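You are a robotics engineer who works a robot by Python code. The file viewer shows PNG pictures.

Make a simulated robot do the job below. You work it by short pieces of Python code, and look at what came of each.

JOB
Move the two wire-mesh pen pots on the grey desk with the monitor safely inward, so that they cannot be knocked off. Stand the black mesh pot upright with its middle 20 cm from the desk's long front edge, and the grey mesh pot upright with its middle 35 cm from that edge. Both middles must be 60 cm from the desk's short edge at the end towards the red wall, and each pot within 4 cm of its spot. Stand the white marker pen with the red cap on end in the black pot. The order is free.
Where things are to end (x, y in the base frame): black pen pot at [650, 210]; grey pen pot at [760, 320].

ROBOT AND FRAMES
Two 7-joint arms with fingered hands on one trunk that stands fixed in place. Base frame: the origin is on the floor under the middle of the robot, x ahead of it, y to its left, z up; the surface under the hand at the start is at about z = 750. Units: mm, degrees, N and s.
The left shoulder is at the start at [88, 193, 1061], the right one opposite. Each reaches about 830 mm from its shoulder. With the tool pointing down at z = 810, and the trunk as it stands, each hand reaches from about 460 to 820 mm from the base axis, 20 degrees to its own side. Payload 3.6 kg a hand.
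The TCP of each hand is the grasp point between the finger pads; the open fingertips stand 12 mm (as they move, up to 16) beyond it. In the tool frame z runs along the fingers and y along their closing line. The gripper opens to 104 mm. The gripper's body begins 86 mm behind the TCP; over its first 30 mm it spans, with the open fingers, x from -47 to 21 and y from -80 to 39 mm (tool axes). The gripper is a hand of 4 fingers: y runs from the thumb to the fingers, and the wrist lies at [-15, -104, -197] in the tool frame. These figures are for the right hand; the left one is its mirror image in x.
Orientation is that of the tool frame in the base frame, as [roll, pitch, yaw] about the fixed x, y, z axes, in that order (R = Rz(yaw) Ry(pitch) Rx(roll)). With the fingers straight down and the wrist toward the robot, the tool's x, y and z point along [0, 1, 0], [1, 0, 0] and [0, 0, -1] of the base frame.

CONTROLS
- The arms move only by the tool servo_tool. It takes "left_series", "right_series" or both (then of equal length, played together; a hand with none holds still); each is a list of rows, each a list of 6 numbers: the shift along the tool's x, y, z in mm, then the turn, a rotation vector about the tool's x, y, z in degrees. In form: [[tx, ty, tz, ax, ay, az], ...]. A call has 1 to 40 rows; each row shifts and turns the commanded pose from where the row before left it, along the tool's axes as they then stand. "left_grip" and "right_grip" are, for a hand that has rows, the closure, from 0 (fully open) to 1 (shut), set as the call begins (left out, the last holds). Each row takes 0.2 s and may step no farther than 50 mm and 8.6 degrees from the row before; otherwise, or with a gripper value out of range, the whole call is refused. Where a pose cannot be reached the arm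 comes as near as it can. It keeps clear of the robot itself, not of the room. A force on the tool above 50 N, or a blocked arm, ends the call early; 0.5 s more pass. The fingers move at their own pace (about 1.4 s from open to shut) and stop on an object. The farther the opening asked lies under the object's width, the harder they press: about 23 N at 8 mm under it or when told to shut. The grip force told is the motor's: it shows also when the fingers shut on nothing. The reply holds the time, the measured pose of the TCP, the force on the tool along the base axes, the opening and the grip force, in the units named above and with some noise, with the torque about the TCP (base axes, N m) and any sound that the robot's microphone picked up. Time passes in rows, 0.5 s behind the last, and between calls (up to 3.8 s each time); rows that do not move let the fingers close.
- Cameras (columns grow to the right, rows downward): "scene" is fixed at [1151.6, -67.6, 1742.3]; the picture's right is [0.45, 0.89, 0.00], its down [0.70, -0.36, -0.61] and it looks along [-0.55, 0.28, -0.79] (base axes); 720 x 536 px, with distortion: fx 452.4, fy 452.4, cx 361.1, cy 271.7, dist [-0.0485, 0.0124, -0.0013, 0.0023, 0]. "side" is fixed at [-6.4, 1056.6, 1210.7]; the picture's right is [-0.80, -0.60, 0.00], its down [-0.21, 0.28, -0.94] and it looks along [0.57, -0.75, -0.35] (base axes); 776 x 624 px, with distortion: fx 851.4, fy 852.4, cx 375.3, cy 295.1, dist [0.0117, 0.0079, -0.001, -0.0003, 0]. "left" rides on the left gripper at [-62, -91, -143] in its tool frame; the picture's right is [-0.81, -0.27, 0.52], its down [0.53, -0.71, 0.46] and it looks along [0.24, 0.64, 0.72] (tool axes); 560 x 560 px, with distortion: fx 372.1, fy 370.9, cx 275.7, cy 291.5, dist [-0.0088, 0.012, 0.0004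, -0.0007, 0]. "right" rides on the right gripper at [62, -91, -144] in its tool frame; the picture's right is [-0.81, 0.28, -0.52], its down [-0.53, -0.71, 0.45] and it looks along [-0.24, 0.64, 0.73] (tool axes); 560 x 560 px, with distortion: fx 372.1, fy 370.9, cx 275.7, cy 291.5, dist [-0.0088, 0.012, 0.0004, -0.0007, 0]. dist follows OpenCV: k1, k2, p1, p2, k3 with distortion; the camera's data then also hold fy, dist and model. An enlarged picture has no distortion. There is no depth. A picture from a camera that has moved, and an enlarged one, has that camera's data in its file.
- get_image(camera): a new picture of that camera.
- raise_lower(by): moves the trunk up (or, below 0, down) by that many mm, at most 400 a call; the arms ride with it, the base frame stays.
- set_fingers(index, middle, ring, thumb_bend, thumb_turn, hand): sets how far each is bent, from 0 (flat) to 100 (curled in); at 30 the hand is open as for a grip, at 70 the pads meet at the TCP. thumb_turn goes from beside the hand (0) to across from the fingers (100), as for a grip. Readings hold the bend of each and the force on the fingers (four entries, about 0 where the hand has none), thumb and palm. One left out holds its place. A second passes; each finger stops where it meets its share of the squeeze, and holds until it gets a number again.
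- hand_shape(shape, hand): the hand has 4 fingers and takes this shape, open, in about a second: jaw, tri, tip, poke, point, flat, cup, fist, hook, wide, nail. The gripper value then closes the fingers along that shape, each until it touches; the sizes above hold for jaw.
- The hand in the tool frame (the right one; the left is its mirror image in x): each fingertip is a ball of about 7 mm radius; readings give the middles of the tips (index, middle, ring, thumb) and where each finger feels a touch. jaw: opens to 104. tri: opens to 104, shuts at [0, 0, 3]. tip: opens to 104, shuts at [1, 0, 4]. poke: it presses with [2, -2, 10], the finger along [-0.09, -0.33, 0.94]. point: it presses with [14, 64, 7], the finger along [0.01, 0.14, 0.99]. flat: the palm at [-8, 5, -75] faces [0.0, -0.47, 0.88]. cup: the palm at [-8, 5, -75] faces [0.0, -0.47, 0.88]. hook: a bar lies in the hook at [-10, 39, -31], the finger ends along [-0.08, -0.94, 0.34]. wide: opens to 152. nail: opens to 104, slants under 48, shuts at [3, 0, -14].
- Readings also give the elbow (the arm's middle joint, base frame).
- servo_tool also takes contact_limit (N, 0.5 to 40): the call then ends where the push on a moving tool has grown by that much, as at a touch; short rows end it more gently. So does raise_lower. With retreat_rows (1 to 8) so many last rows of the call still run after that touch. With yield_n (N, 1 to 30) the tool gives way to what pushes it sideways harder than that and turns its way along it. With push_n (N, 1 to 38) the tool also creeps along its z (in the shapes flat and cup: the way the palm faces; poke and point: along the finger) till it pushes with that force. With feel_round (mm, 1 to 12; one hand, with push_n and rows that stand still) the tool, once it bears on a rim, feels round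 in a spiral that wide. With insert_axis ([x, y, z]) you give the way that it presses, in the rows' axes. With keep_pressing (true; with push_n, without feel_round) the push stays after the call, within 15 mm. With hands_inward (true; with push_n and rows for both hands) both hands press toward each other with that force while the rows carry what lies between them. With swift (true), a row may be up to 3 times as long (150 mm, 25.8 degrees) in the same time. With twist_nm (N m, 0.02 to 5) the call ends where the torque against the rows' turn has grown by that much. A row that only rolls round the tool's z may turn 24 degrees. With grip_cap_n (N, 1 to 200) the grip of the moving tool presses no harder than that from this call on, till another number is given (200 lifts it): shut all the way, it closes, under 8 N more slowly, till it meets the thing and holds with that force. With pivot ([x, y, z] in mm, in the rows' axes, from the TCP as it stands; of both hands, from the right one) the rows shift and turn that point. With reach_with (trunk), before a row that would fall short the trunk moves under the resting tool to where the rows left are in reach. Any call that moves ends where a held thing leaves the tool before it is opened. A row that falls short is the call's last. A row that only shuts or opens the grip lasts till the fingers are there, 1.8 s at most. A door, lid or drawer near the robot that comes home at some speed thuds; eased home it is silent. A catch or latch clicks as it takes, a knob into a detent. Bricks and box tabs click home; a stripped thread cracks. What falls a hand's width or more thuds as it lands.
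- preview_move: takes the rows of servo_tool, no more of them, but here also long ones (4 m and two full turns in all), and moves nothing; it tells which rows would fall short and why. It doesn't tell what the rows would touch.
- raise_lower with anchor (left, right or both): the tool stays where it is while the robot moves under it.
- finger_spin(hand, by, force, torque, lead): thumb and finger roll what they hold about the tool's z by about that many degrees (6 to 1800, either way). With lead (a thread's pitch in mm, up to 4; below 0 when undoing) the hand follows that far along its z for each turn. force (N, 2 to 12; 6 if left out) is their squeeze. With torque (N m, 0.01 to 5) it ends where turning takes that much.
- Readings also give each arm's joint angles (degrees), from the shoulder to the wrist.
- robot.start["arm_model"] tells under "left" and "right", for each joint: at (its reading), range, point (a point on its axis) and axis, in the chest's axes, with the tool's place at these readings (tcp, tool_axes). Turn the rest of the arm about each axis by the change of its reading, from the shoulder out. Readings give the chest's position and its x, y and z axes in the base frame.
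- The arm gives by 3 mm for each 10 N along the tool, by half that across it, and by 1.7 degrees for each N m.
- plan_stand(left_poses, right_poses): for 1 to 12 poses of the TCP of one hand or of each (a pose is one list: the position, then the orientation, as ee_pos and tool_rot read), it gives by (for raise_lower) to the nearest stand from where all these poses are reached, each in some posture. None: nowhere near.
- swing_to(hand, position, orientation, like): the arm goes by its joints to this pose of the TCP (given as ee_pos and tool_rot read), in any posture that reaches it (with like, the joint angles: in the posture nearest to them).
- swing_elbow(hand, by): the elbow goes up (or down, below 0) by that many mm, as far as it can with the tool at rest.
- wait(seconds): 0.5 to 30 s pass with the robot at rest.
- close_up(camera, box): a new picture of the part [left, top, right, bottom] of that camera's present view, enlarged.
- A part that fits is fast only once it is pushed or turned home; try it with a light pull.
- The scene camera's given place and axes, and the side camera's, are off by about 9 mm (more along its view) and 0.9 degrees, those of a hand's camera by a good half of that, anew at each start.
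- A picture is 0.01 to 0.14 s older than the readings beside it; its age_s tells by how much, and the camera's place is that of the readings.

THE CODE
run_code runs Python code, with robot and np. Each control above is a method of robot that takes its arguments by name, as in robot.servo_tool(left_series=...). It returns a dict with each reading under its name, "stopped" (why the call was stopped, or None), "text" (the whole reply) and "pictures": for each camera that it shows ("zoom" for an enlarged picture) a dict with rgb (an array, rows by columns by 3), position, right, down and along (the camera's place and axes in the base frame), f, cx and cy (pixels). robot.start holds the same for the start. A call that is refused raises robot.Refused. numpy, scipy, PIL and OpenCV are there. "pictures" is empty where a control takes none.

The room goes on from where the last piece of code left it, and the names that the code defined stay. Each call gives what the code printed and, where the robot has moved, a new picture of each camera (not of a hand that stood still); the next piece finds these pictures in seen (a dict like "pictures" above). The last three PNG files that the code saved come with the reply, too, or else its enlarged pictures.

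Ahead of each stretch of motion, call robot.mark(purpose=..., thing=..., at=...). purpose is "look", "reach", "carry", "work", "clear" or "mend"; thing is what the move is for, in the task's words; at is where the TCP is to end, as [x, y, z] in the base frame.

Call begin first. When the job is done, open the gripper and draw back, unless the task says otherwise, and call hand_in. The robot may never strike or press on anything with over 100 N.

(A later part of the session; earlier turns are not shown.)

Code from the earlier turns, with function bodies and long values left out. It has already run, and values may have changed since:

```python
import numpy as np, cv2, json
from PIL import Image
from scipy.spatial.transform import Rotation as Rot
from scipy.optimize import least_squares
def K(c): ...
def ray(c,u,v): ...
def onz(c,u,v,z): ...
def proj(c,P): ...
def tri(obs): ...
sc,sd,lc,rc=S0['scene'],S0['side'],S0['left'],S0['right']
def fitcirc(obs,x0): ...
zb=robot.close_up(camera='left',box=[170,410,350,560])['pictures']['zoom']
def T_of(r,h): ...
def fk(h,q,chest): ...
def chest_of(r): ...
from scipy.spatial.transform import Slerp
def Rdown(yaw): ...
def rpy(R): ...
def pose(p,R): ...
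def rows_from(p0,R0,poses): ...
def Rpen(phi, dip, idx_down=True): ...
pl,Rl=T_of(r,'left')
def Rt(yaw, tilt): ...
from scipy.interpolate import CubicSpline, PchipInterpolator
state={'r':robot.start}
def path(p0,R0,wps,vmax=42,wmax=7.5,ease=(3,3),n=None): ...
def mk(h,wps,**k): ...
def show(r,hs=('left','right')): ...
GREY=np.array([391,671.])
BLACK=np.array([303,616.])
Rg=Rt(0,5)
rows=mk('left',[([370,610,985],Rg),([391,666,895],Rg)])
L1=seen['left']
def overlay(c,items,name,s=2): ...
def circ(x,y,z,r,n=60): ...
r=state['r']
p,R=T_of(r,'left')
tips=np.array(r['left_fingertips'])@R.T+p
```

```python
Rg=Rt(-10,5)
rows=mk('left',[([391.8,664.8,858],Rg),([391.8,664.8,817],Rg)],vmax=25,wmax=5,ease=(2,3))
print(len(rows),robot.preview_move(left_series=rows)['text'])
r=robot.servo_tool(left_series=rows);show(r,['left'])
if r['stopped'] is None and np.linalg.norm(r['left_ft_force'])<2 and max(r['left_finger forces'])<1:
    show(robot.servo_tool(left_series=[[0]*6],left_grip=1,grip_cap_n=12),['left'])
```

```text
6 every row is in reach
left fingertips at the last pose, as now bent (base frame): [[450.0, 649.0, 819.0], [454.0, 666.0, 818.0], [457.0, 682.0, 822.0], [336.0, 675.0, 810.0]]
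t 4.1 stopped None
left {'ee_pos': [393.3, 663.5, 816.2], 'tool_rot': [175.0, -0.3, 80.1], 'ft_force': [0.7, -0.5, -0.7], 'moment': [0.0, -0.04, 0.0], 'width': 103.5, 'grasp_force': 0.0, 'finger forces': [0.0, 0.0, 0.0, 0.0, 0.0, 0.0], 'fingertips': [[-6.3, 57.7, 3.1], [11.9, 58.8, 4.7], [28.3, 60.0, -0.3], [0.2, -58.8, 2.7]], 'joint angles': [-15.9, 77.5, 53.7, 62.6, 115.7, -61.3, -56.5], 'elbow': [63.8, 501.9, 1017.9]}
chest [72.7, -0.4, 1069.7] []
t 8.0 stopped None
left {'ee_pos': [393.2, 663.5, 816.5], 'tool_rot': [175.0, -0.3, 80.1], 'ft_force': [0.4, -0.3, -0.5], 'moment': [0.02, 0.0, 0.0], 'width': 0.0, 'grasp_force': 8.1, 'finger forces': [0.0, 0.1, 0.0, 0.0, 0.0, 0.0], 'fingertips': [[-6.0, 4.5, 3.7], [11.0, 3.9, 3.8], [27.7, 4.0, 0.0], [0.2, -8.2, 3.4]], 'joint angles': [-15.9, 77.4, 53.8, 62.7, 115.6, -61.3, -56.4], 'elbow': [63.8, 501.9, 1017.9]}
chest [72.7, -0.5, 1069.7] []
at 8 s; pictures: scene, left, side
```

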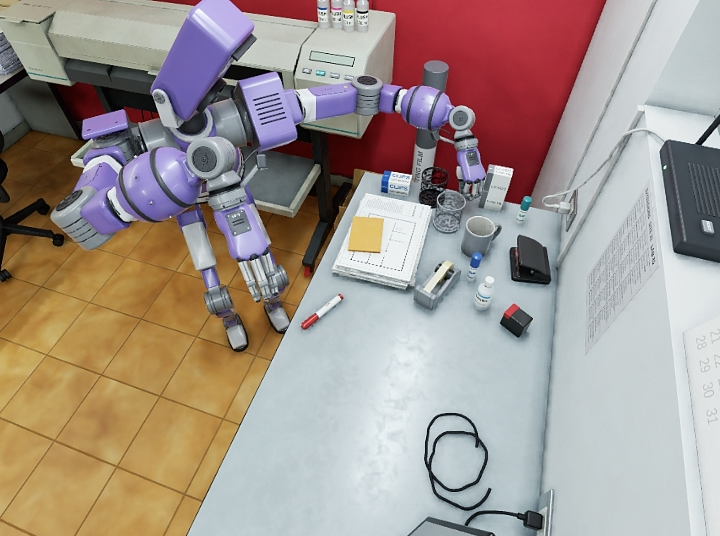

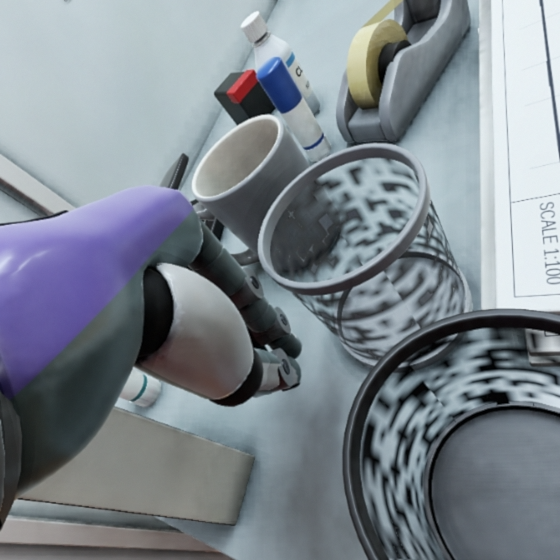

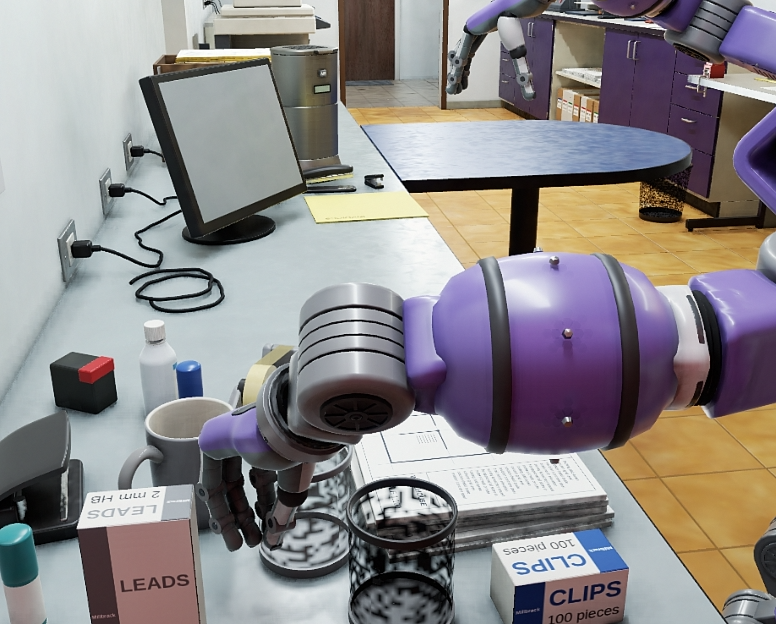

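```python
print(r['pictures'].keys()); print(state['r']['text'])
pre=r['pictures']
if 'left' in pre:
    overlay(pre['left'],[circ(392.5,669.5,841,41),circ(392.5,669.5,752,41)],'a.png')
L2=seen['left']
zs=robot.close_up(camera='scene',box=[400,130,520,250])['pictures']['zoom']
Image.fromarray(zs['rgb']).save('b.png')
zd=robot.close_up(camera='side',box=[180,400,480,624])['pictures']['zoom']
Image.fromarray(zd['rgb']).save('c.png')
```

```text
dict_keys([])
time: 8.0
left_ee_pos: [393.2, 663.5, 816.5]
left_tool_rot: [175.0, -0.3, 80.1]
left_ft_force: [0.4, -0.3, -0.5]
left_mean force: [-0.05, 0.15, -0.01]
left_moment: [0.02, 0.0, 0.0]
left_width: 0.0
left_grasp_force: 8.1
left_shape: jaw
left_bend: [70.0, 71.0, 71.0, 70.0, 100.0]
left_finger forces: [0.0, 0.1, 0.0, 0.0, 0.0, 0.0]
left_fingertips: [[-6.0, 4.5, 3.7], [11.0, 3.9, 3.8], [27.7, 4.0, 0.0], [0.2, -8.2, 3.4]]
left_joint angles: [-15.9, 77.4, 53.8, 62.7, 115.6, -61.3, -56.4]
left_elbow: [63.8, 501.9, 1017.9]
right_ee_pos: [586.8, 7.7, 1061.1]
right_tool_rot: [179.9, 0.1, 90.0]
right_ft_force: [0.0, -0.1, 0.0]
right_mean force: [0.02, -0.07, -0.15]
right_moment: [0.0, 0.02, 0.01]
right_width: 103.7
right_grasp_force: 0.0
right_shape: jaw
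right_bend: [30.0, 30.0, 30.0, 30.0, 97.0]
right_finger forces: [0.0, 0.0, 0.0, 0.0, 0.1, 0.0]
right_fingertips: [[5.7, 57.7, 3.2], [-11.1, 58.8, 4.0], [-27.2, 58.7, -0.1], [0.2, -59.0, 2.5]]
right_joint angles: [138.8, 16.3, -71.3, 86.3, -113.2, 99.5, -115.6]
right_elbow: [384.7, -253.0, 1139.5]
left joints allow a turn about the tool's z of: [20.0, -180.0]
trunk travel left (down, up): [-290.0, 246.0]
chest position: [72.7, -0.5, 1069.7]
chest axes: [[0.8203, 0.0, -0.572], [0.0, 1.0, 0.0], [0.572, 0.0, 0.8203]]
at 8 s; pictures: b.png, c.png
```

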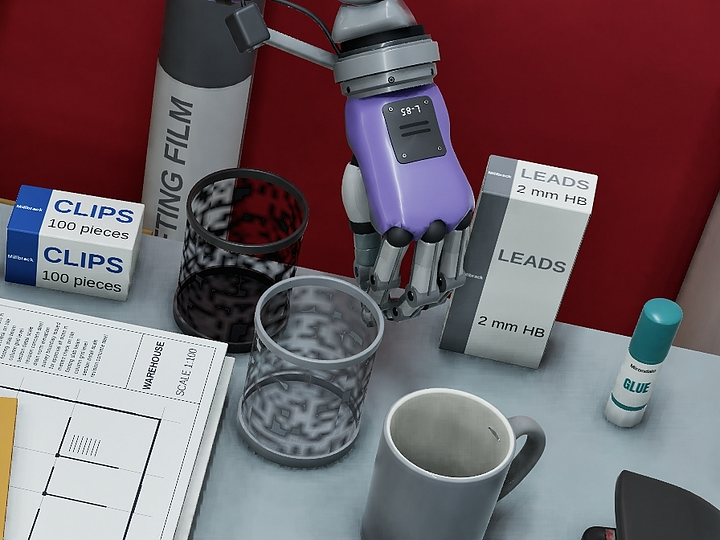

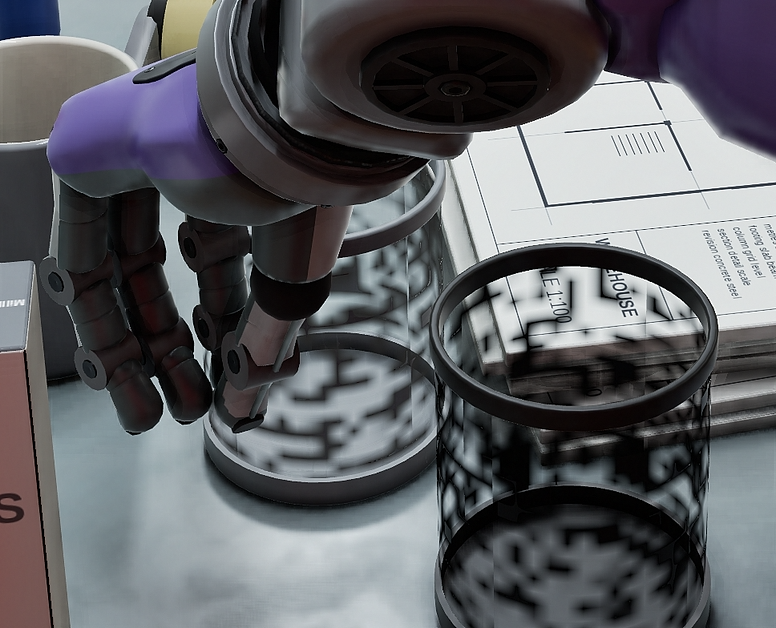

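```python
gr2=[(zs,[(254,318),(385,330),(320,277),(280,285),(360,290),(318,364),(275,350),(365,357)]),
     (L2,[(258,245),(430,195),(375,143),(320,160),(280,196),(415,157),(315,294),(275,280),(375,276),(415,235)])]
print(fitcirc(gr2,[395,608,841,41]))
for oo in gr2:
    f=lambda p:[np.hypot(*(onz(oo[0],u,v,841)[:2]-p[:2]))-p[2] for u,v in oo[1]]
    print('   ',least_squares(f,[395,608,40]).x)
r2=state['r'];p,R=T_of(r2,'left');tips2=np.array(r2['left_fingertips'])@R.T+p
def balls(c,tips):
    out=[]
    for t in tips:
        d=t-np.array(c['position']);d/=np.linalg.norm(d);a=np.cross(d,c['down']);a/=np.linalg.norm(a);b=np.cross(d,a)
        th=np.linspace(0,2*np.pi,20,endpoint=False);out.append(t+7*(np.outer(np.cos(th),a)+np.outer(np.sin(th),b)))
    return out
G2=fitcirc(gr2,[395,608,841,41])[0][:2]
overlay(L2,balls(L2,tips2)+[circ(*G2,841,41),circ(*BLACK,841,41),circ(*G2,752,41)],'a.png')
overlay(zd,balls(zd,tips2)+[circ(*G2,841,41),circ(*BLACK,841,41),circ(*G2,752,41)],'b.png',1.5)
overlay(L1,balls(L1,tips),'c.png')
```

```text
(array([416.2, 597.8, 842.8,  42.2]), array([-0.4, -0.3, -1.1, -2.7, -1. , -1.9, -0.5, -0.4,  0.1,  0.1,  0.9,  2.5,  0.7, -1.1,  1.5, -1.1,  3.2,  1.4]))
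    [415.2 599.2  41.3]
    [418.3 597.4  43.7]
at 8 s; pictures: a.png, b.png, c.png
```

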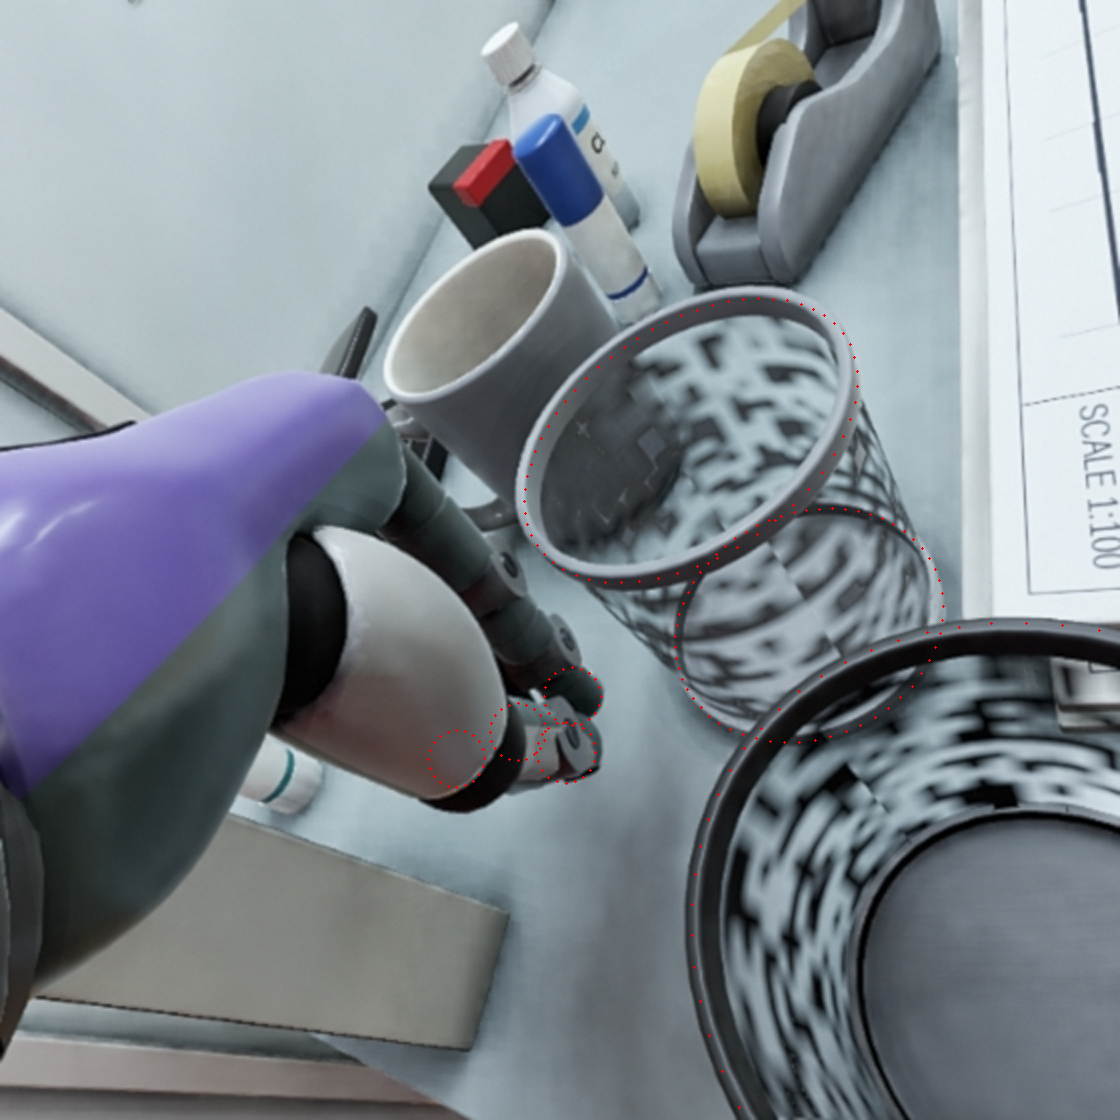

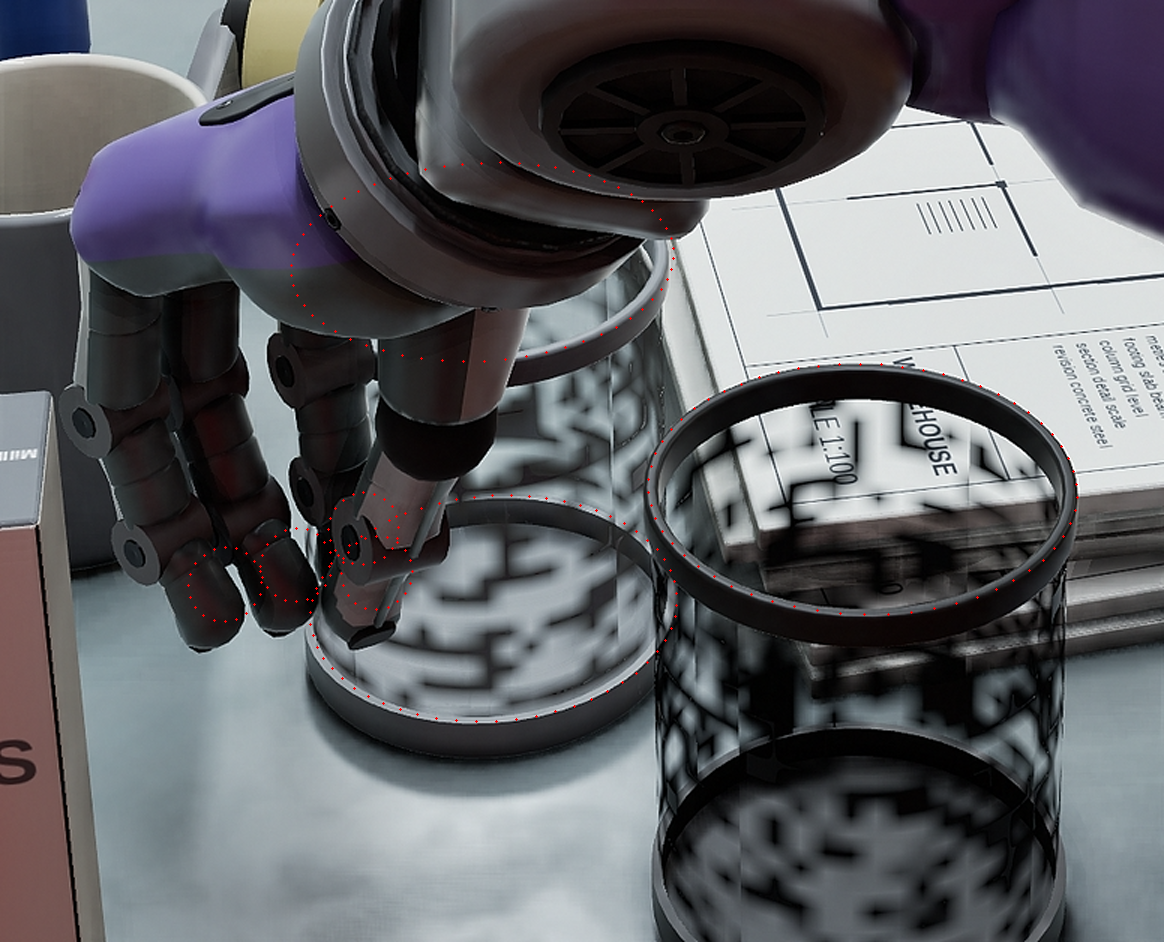

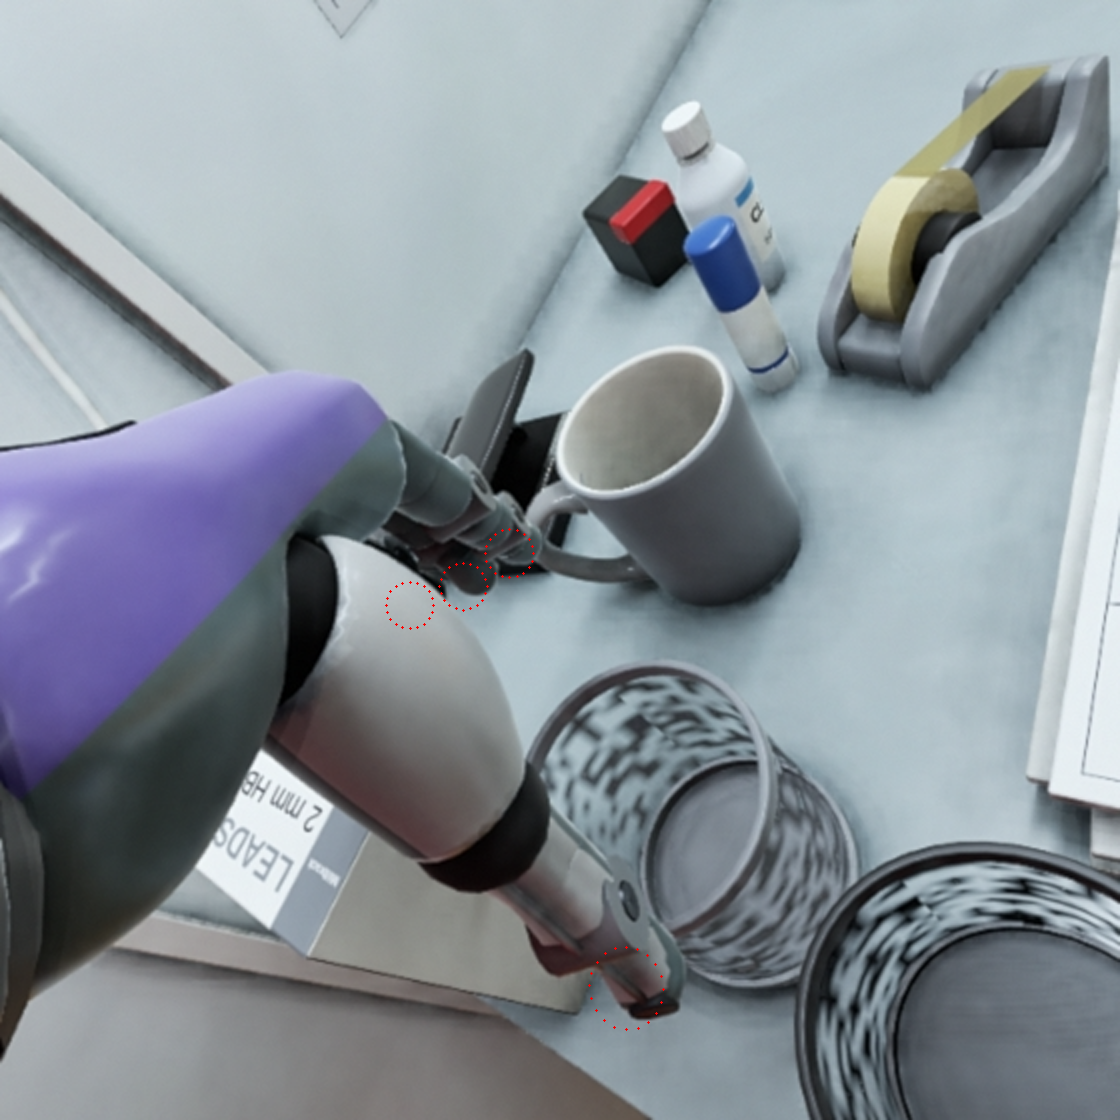

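```python
h=lambda pts:[(u/2-.5,v/2-.5) for u,v in pts]
bL1=(L1,h([(795,1020),(803,1100),(815,940),(860,882),(920,850),(980,842),(1050,848),(1115,875)]))
bL2=(L2,h([(686,920),(700,1050),(700,820),(750,725),(820,668),(900,632),(1000,618),(1100,626)]))
bz=(zb,[(178,400),(270,268),(275,528),(205,310),(210,495)])
print('black',fitcirc([bL1,bL2,bz],[303,616,843,41]))
gL1=(L1,h([(655,660),(600,677),(550,725),(720,677),(760,725),(778,800),(755,870),(710,920)]))
gz=(zb,[(46,225),(110,320),(75,155),(62,290)])
print('grey old',fitcirc([gL1,gz],[392,669,843,41]))
gL2=(L2,h([(516,490),(750,285),(640,320),(560,392),(830,313),(860,390),(560,565)]))
for z in (841,844,847):
    for nm,oo,x0 in (('bL1',bL1,BLACK),('bL2',bL2,BLACK),('gL1',gL1,GREY),('gL2',gL2,G2)):
        f=lambda p:[np.hypot(*(onz(oo[0],u,v,z)[:2]-p[:2]))-p[2] for u,v in oo[1]]
        print(z,nm,least_squares(f,[*x0,40]).x,end='; ')
    print()
print('mug',tri([(L1,321,210),(L2,236,156)]),'bottle top',tri([(L1,342,60),(L2,253,20),(sd,154,324),(sc,490,279)]),'glue',tri([(L1,355,117),(L2,271,66)]))
```

```text
black (array([306.1, 615.9, 838.7,  41.3]), array([-0.5,  0.3, -1.1, -1. , -0.6, -0.3,  1. ,  1.1,  0.2,  2.2, -0.1, -0. , -0.6, -0.4, -0.3,  0.1,  0.7,  0.5, -0.7,  0.7, -1.1]))
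grey old (array([393.9, 667.7, 840.6,  41.5]), array([ 0.5,  1. ,  0.6, -0.4, -1.2,  0.4,  0.6,  0.9,  1.3, -0.9, -1.9, -0.8]))
841 bL1 [303.3 614.7  42.5]; 841 bL2 [303.3 616.4  42.1]; 841 gL1 [393.4 668.6  42.2]; 841 gL2 [420.6 596.7  43. ]; 
844 bL1 [303.  614.5  41.8]; 844 bL2 [302.7 616.5  40.9]; 844 gL1 [391.7 667.6  41.5]; 844 gL2 [416.8 597.4  41.8]; 
847 bL1 [302.7 614.3  41.2]; 847 bL2 [302.1 616.6  39.8]; 847 gL1 [390.  666.6  40.9]; 847 gL2 [413.  598.   40.7]; 
mug (array([537.8, 611.6, 841.5]), [0.6, 0.6]) bottle top (array([704.3, 514. , 858.5]), [2.7, 2.6, 5.3, 1.6]) glue (array([625.3, 538.7, 841.9]), [0.5, 0.5])
at 8 s; pictures: none, as the robot has not moved
```

```python
GREY=np.array([417.5,597.5]);BLACK=np.array([303.5,615.5])
Rg=Rt(50,3)
def tcp_for(c,R,z,cx=3.0): 
    q=np.array([c[0],c[1],z],float)-cx*R[:,0]; q[2]=z; return q
q=tcp_for(GREY,Rg,872)
rows=mk('left',[([394,664,862],Rt(-6,5)),([404,636,880],Rt(20,4)),(q,Rg)],vmax=30,wmax=8,ease=(2,2))
p0,R0=T_of(state['r'],'left')
print(len(rows),robot.preview_move(left_series=rows)['text'])
full=[([394,664,862],Rt(-6,5)),([404,636,880],Rt(20,4)),(q,Rg),(tcp_for(GREY,Rg,830),Rg),(tcp_for(GREY,Rg,930),Rg),([580,440,945],Rt(25,3)),([700,345,925],Rt(8,3)),([758,312,865],Rt(3,3)),([758,312,830],Rt(3,3)),([758,312,875],Rt(3,3))]
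print(robot.preview_move(left_series=rows_from(p0,R0,full))['text'])
robot.mark(purpose='mend',thing='grey mesh pen pot',at=tcp_for(GREY,Rg,830).tolist())
show(robot.servo_tool(left_series=rows,left_grip=0,grip_cap_n=200),['left'])
L3=robot.get_image(camera='left')['pictures']['left']
r=state['r'];p,R=T_of(r,'left');tips=np.array(r['left_fingertips'])@R.T+p
overlay(L3,balls(L3,tips)+[circ(*GREY,842,41.5)],'a.png')
```

```text
10 every row is in reach
left fingertips at the last pose, as now bent (base frame): [[428.0, 597.0, 869.0], [414.0, 607.0, 869.0], [402.0, 618.0, 873.0], [415.0, 591.0, 869.0]]
every row is in reach
left fingertips at the last pose, as now bent (base frame): [[763.0, 308.0, 873.0], [761.0, 324.0, 872.0], [761.0, 340.0, 876.0], [750.0, 313.0, 873.0]]
t 10.5 stopped None
left {'ee_pos': [420.9, 596.3, 871.4], 'tool_rot': [177.1, 0.0, 140.2], 'ft_force': [0.5, 0.3, -0.3], 'moment': [0.01, 0.01, 0.0], 'width': 96.6, 'grasp_force': 0.1, 'finger forces': [0.0, 0.0, 0.0, 0.1, 0.1, 0.0], 'fingertips': [[-5.5, 57.4, 3.0], [10.8, 59.3, 3.3], [26.2, 59.3, -0.4], [0.3, -59.4, 0.0]], 'joint angles': [-22.9, 75.3, 64.6, 105.6, 52.1, -73.8, 54.8], 'elbow': [48.1, 500.2, 1026.3]}
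chest [70.5, 0.5, 1077.5] []
at 11 s; pictures: scene, left, side, a.png
```

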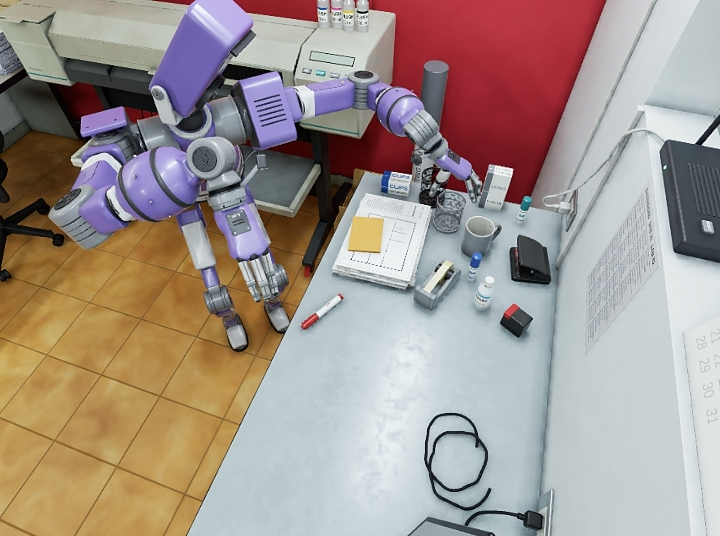

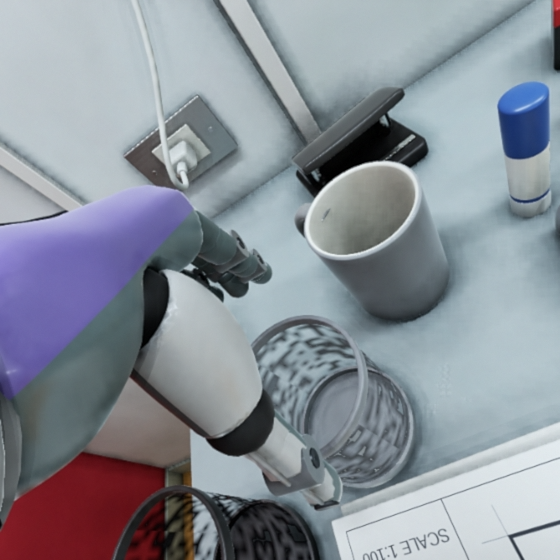

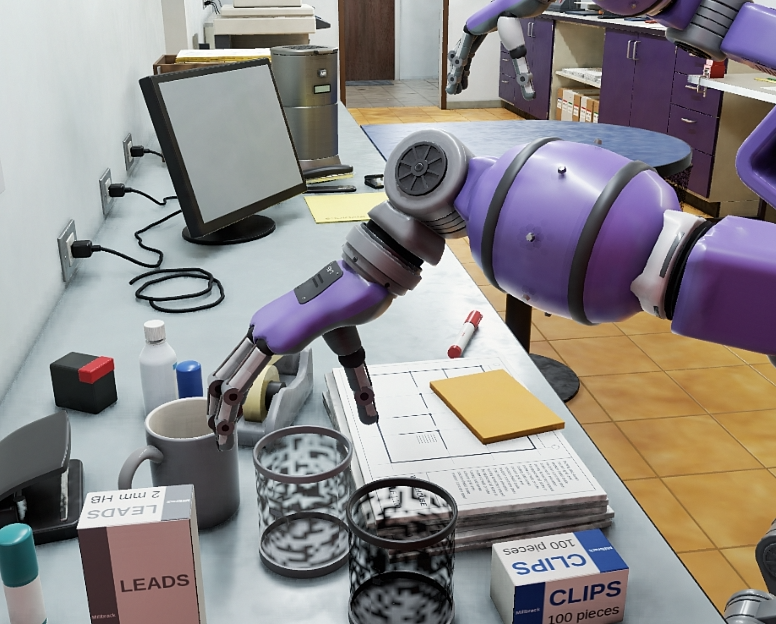

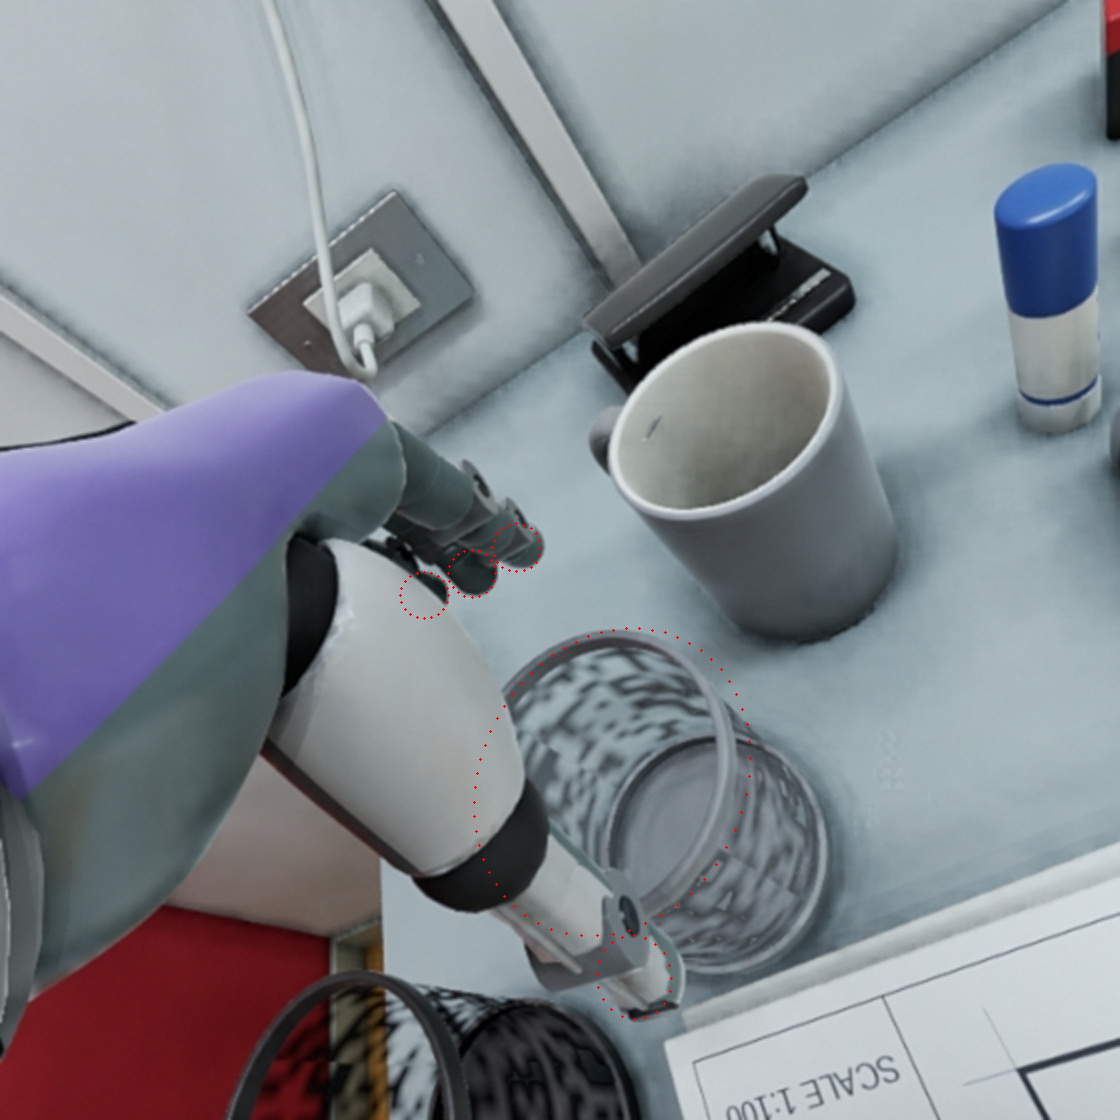

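```python
gL3=(L3,h([(620,630),(560,648),(510,687),(680,648),(720,700),(737,770),(725,835),(690,885)]))
print(fitcirc([gL2,gL3],[417,597,842,41.5]))
print(fitcirc([gL2,gL3,gr2[0]],[417,597,842,41.5]))
for z in (841,844):
    f=lambda p:[np.hypot(*(onz(L3,u,v,z)[:2]-p[:2]))-41.5 for u,v in gL3[1]]
    print(z,least_squares(f,GREY).x)
print(state['r']['left_bend'])
```

```text
(array([414.5, 597.9, 845.8,  41.2]), array([-0.1, -0. ,  0.8, -0.6, -1.2,  0.9, -0.3,  0.7, -0.1,  0. ,  0.2, -0.9,  0. ,  0.7, -0.2]))
(array([416.9, 597.8, 844. ,  41.1]), array([ 0.4,  1. ,  1.7,  0.1, -0.1,  2. ,  0.3, -0.4, -0.1,  1.3, -1.8, -3. , -1.5, -0.2, -0.3,  1.3,  0.4, -0.8, -1.9, -0.8,  0.1,  1.5,  0.9]))
841 [415.9 601. ]
844 [414.8 599.2]
[31.0, 30.0, 30.0, 35.0, 97.0]
at 11 s; pictures: none, as the robot has not moved
```

```python
GREY=np.array([415,598.5])
q=tcp_for(GREY,Rg,832.5)
rows=mk('left',[(q+[0,0,20],Rg),(q,Rg)],vmax=15,ease=(2,2))
robot.mark(purpose='reach',thing='grey mesh pen pot',at=q.tolist())
r=robot.servo_tool(left_series=rows,left_grip=0);show(r,['left']);print(r['left_bend'])
L4=robot.get_image(camera='left')['pictures']['left']
p,R=T_of(r,'left');tips=np.array(r['left_fingertips'])@R.T+p
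overlay(L4,balls(L4,tips)+[circ(*GREY,845,41.3)],'a.png')
if r['stopped'] is None and np.linalg.norm(r['left_ft_force'])<2 and max(r['left_finger forces'])<1:
    show(robot.servo_tool(left_series=[[0]*6],left_grip=0.27),['left']);print(state['r']['text'])
```

```text
t 12.1 stopped None
left {'ee_pos': [417.3, 596.7, 833.3], 'tool_rot': [177.0, 0.0, 139.6], 'ft_force': [-1.2, 0.3, -0.8], 'moment': [-0.04, -0.03, 0.01], 'width': 96.6, 'grasp_force': 0.0, 'finger forces': [0.0, 0.1, 0.0, 0.0, 0.0, 0.0], 'fingertips': [[-5.5, 57.4, 3.0], [10.8, 59.3, 3.3], [26.2, 59.3, -0.4], [0.3, -59.4, 0.0]], 'joint angles': [-24.1, 74.0, 59.0, 105.6, 49.1, -67.7, 57.5], 'elbow': [42.9, 498.9, 1016.4]}
chest [70.5, 0.5, 1077.5] []
[31.0, 30.0, 30.0, 35.0, 97.0]
t 13.5 stopped None
left {'ee_pos': [417.2, 596.6, 833.5], 'tool_rot': [177.0, 0.0, 139.6], 'ft_force': [0.1, 0.5, 0.7], 'moment': [0.0, 0.0, -0.01], 'width': 77.2, 'grasp_force': 0.1, 'finger forces': [0.1, 0.0, 0.0, 0.0, 0.1, 0.0], 'fingertips': [[-5.6, 45.0, 3.6], [10.9, 45.0, 3.8], [27.3, 46.7, 0.4], [-0.4, -45.8, 2.1]], 'joint angles': [-24.1, 73.9, 59.1, 105.6, 49.1, -67.7, 57.4], 'elbow': [42.9, 498.9, 1016.4]}
chest [70.4, 0.5, 1077.5] []
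time: 13.5
left_ee_pos: [417.2, 596.6, 833.5]
left_tool_rot: [177.0, 0.0, 139.6]
left_ft_force: [0.1, 0.5, 0.7]
left_mean force: [0.11, -0.13, -0.03]
left_moment: [0.0, 0.0, -0.01]
left_width: 77.2
left_grasp_force: 0.1
left_shape: jaw
left_bend: [40.0, 41.0, 40.0, 40.0, 99.0]
left_finger forces: [0.1, 0.0, 0.0, 0.0, 0.1, 0.0]
left_fingertips: [[-5.6, 45.0, 3.6], [10.9, 45.0, 3.8], [27.3, 46.7, 0.4], [-0.4, -45.8, 2.1]]
left_joint angles: [-24.1, 73.9, 59.1, 105.6, 49.1, -67.7, 57.4]
left_elbow: [42.9, 498.9, 1016.4]
right_ee_pos: [586.8, 7.7, 1061.0]
right_tool_rot: [179.9, 0.1, 90.0]
right_ft_force: [0.8, -0.3, 0.4]
right_mean force: [-0.04, -0.1, 0.02]
right_moment: [-0.02, -0.02, 0.0]
right_width: 103.7
right_grasp_force: 0.0
right_shape: jaw
right_bend: [30.0, 30.0, 30.0, 30.0, 97.0]
right_finger forces: [0.1, 0.1, 0.0, 0.0, 0.0, 0.0]
right_fingertips: [[5.7, 57.7, 3.2], [-11.1, 58.8, 4.0], [-27.2, 58.7, -0.1], [0.2, -59.0, 2.5]]
right_joint angles: [137.8, 16.6, -71.8, 86.8, -113.6, 98.9, -115.3]
right_elbow: [384.1, -249.8, 1147.0]
left joints allow a turn about the tool's z of: [130.0, -150.0]
trunk travel left (down, up): [-295.0, 242.0]
chest position: [70.4, 0.5, 1077.5]
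chest axes: [[0.8239, 0.0, -0.5667], [0.0, 1.0, 0.0], [0.5667, 0.0, 0.8239]]
at 14 s; pictures: scene, left, side, a.png
```

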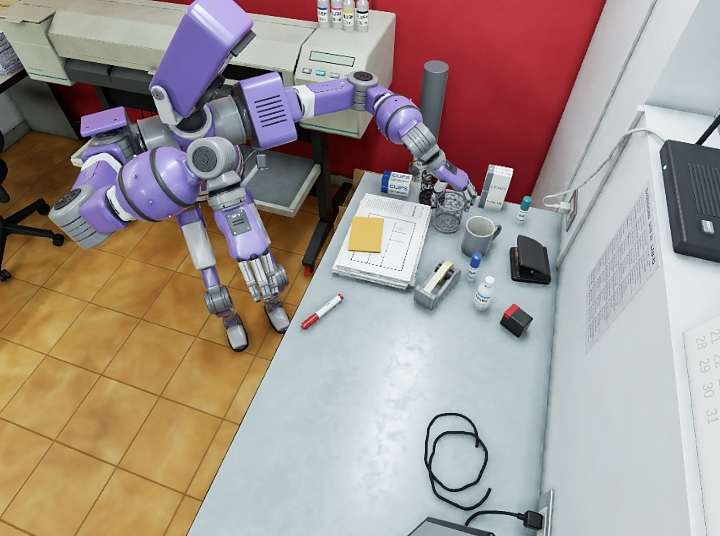

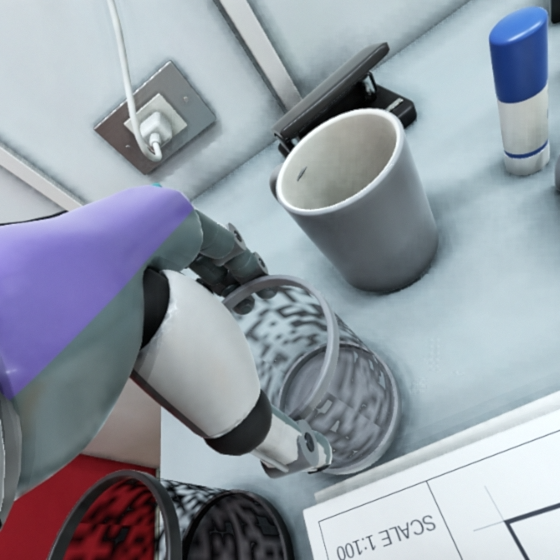

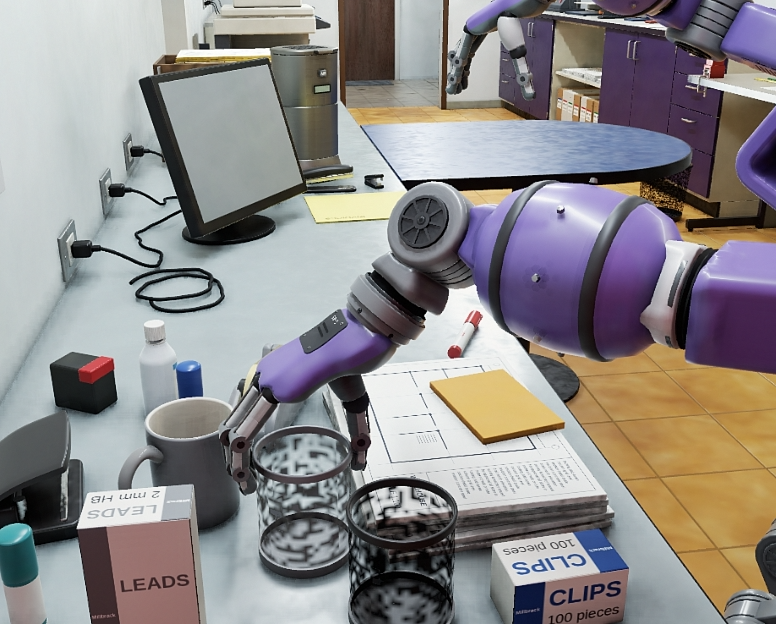

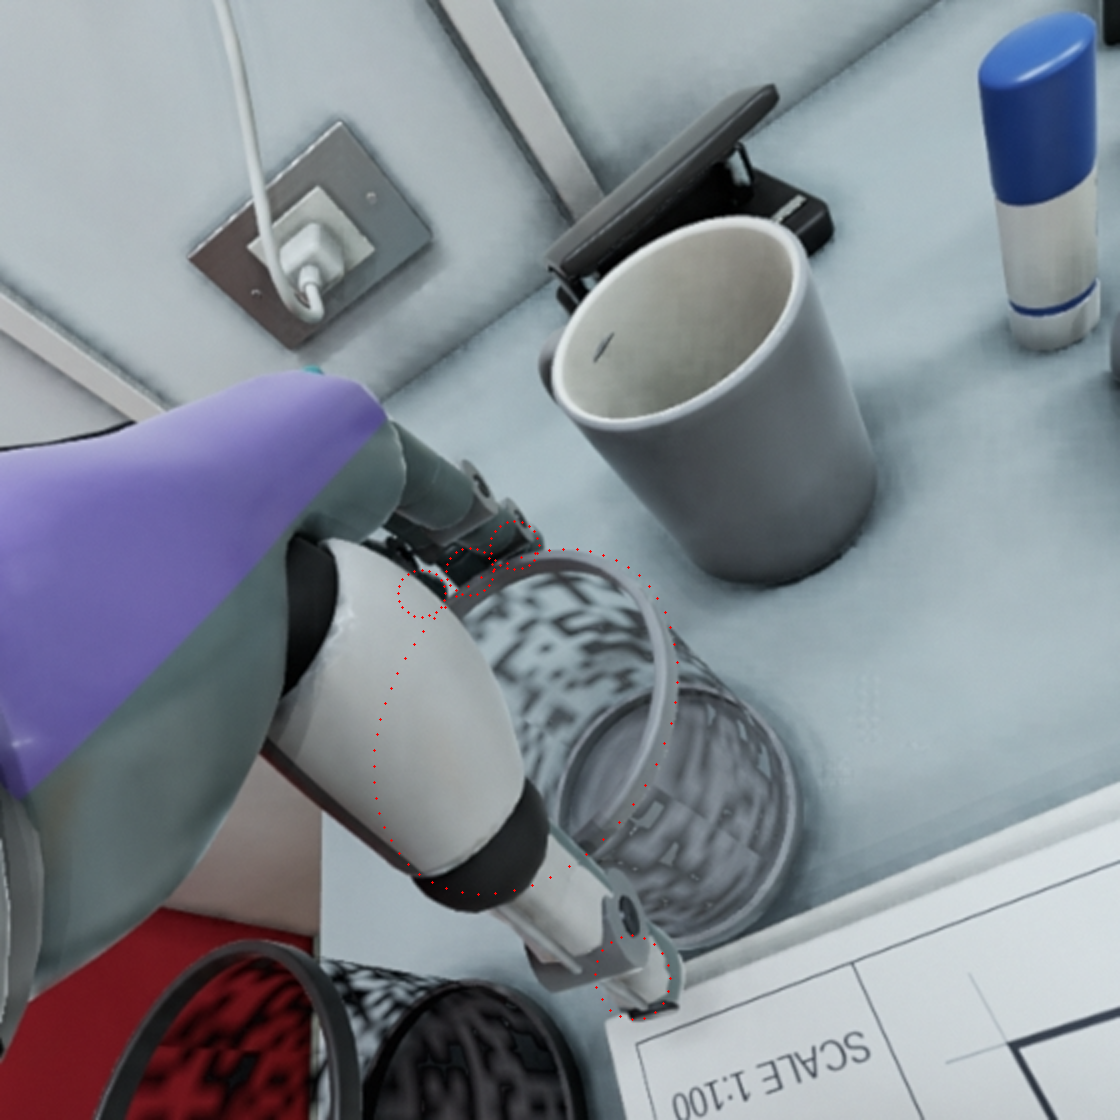

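```python
show(robot.servo_tool(left_series=[[0]*6],left_grip=0.32),['left']);print(state['r']['text'][:900])
```

```text
t 14.4 stopped None
left {'ee_pos': [417.4, 596.7, 833.8], 'tool_rot': [177.0, 0.1, 139.6], 'ft_force': [0.3, 1.0, 0.9], 'moment': [0.0, 0.0, 0.0], 'width': 74.9, 'grasp_force': 12.6, 'finger forces': [6.3, 4.3, 0.5, 0.0, 11.2, 0.0], 'fingertips': [[-6.3, 42.7, 3.6], [10.5, 43.9, 4.2], [26.7, 40.0, 0.2], [0.6, -42.8, 4.1]], 'joint angles': [-24.1, 73.9, 59.1, 105.5, 49.2, -67.7, 57.4], 'elbow': [42.9, 498.9, 1016.4]}
chest [70.5, 0.5, 1077.5] []
time: 14.4
left_ee_pos: [417.4, 596.7, 833.8]
left_tool_rot: [177.0, 0.1, 139.6]
left_ft_force: [0.3, 1.0, 0.9]
left_mean force: [-0.05, -0.16, 0.3]
left_moment: [0.0, 0.0, 0.0]
left_width: 74.9
left_grasp_force: 12.6
left_shape: jaw
left_bend: [42.0, 42.0, 45.0, 41.0, 99.0]
left_finger forces: [6.3, 4.3, 0.5, 0.0, 11.2, 0.0]
left_fingertips: [[-6.3, 42.7, 3.6], [10.5, 43.9, 4.2], [26.7, 40.0, 0.2], [0.6, -42.8, 4.1]]
left_touch: [[-3.8, 39.5, 4.0], [10.9, 39.7, 4.5], [23.1, 35.5, 0.1], [0.1, -37.2, 3.9]]
left_joint angles: [-24.1, 73.9, 59.1, 105.5, 49.2, -67.7, 57.4]
left_elbow: [42.9, 498.9, 1016.4]
right_ee_pos: [586.9, 7.7, 1061.0]
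right_tool_rot: [179.9, 0.1, 90.0]
right_ft_force: [0.0, 0.1, -0.3]
right_mean force: [-0.21, -0.15, 0.17]
right_moment: [-0.01, 0.02, 0.0]
right_width: 103.7
right_grasp_force: 0.0
right_shape: jaw
right_bend: [30.0, 30.0, 30.0, 30.0, 97.0]
right_finger
at 14 s; pictures: scene, side
```

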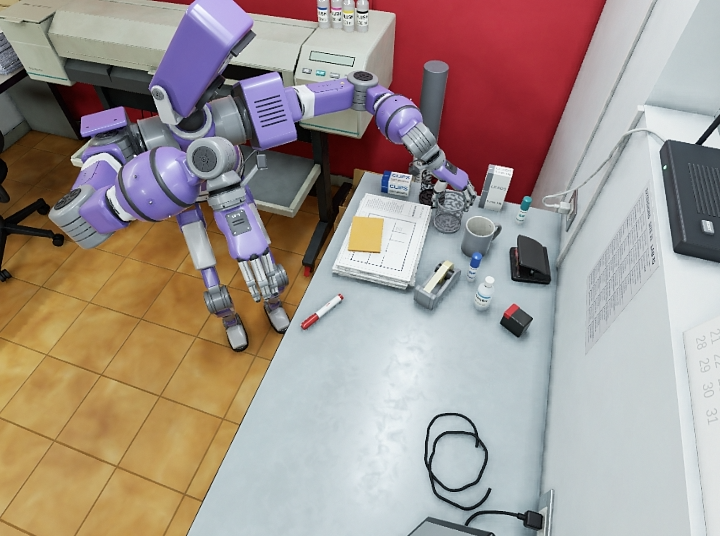

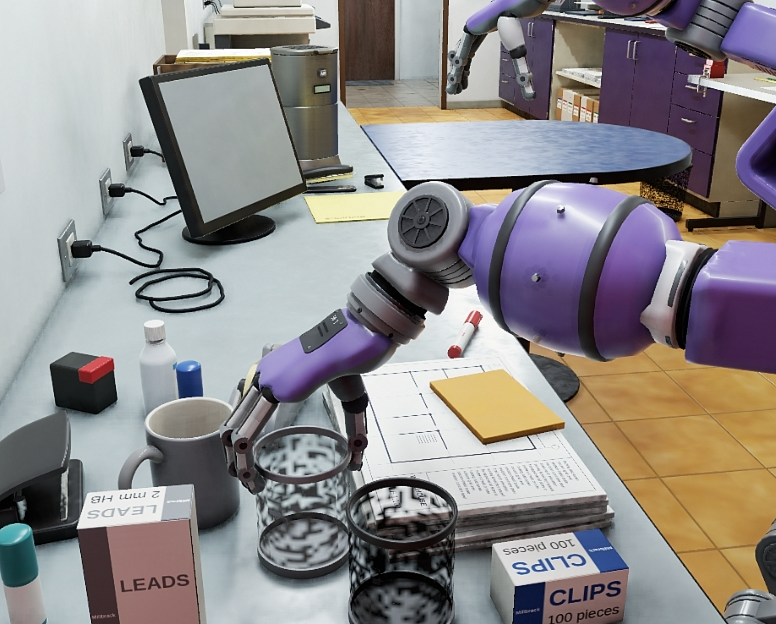

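```python
p0,R0=T_of(state['r'],'left');zg=p0[2]
Re=Rt(3,3)
wps=[(p0+[0,0,50],R0),(p0+[8,-10,105],Rt(47,3)),([500,505,957],Rt(35,3)),([610,415,955],Rt(20,3)),([715,340,925],Rt(6,3)),([755,313.5,875],Re),([758,311.5,zg+10],Re)]
rows=mk('left',wps,vmax=36,wmax=6,ease=(4,4))
t=robot.preview_move(left_series=rows)['text'];print(len(rows),t)
if t.startswith('every'):
    robot.mark(purpose='carry',thing='grey mesh pen pot',at=[758,311.5,float(zg)])
    show(robot.servo_tool(left_series=rows),['left'])
```

```text
20 every row is in reach
left fingertips at the last pose, as now bent (base frame): [[802.0, 310.0, 842.0], [802.0, 327.0, 842.0], [797.0, 342.0, 846.0], [716.0, 311.0, 837.0]]
t 18.9 stopped None
left {'ee_pos': [758.9, 314.2, 843.1], 'tool_rot': [177.2, -0.1, 93.1], 'ft_force': [0.2, -1.0, -1.5], 'moment': [0.01, -0.02, -0.01], 'width': 72.9, 'grasp_force': 8.9, 'finger forces': [4.4, 3.0, 1.2, 0.0, 8.5, 0.0], 'fingertips': [[-6.3, 42.7, 3.6], [10.5, 43.9, 4.2], [28.5, 37.7, 0.0], [-0.1, -43.8, 2.7]], 'joint angles': [-52.6, 145.0, 72.8, 47.5, 88.9, -42.4, 21.0], 'elbow': [357.9, 351.0, 1077.0]}
chest [70.8, 1.1, 1081.3] []
at 19 s; pictures: scene, left, side
```

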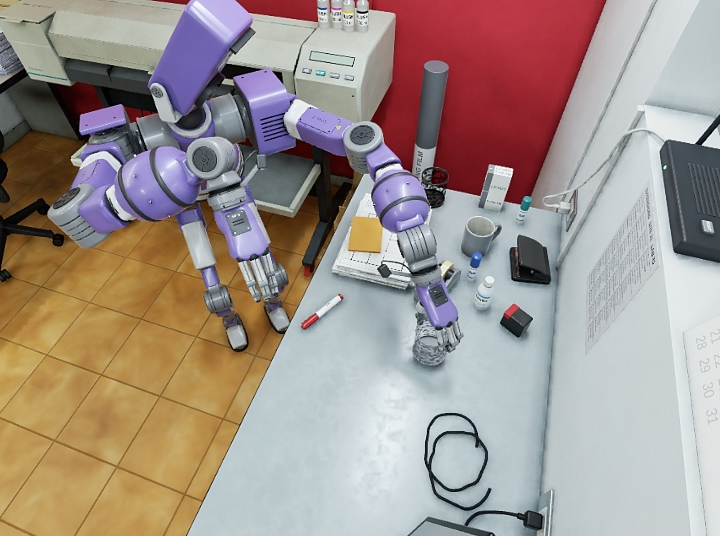

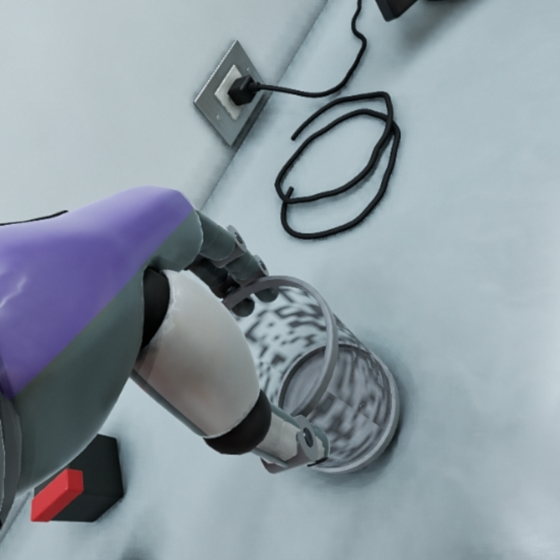

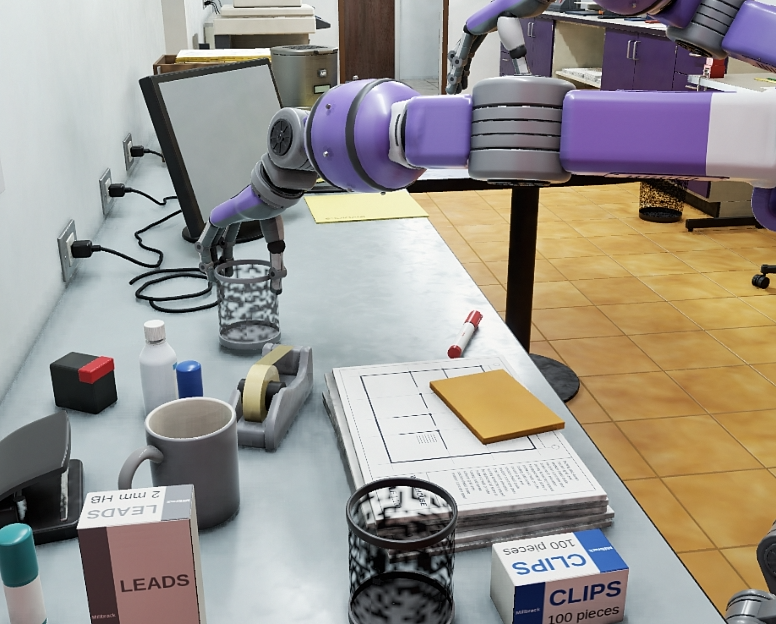

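```python
def down_rows(h,d,step,direction=(0,0,-1)):
    p,R=T_of(state['r'],h);n=int(np.ceil(d/step));return [(R.T@np.array(direction,float)*d/n).tolist()+[0,0,0]]*n
show(robot.servo_tool(left_series=down_rows('left',13,2.2),contact_limit=2.5),['left'])
```

```text
t 20.9 stopped stopped in row 6 (left hand): the force on the tool changed by as much as was asked; the commanded pose now lies on the row's line, as far along as the tool got
left {'ee_pos': [759.3, 313.3, 831.9], 'tool_rot': [177.2, -0.1, 93.1], 'ft_force': [0.0, -0.2, 0.5], 'moment': [0.01, 0.03, -0.01], 'width': 72.2, 'grasp_force': 1.1, 'finger forces': [0.5, 0.7, 0.5, 0.0, 1.3, 0.1], 'fingertips': [[-5.8, 44.9, 4.3], [10.5, 43.9, 4.2], [28.4, 39.0, -0.4], [0.5, -45.7, 2.7]], 'joint angles': [-53.8, 145.6, 72.7, 46.5, 89.1, -41.3, 20.8], 'elbow': [357.9, 346.7, 1072.7]}
chest [70.7, 1.1, 1081.3] []
at 21 s; pictures: scene, left, side
```

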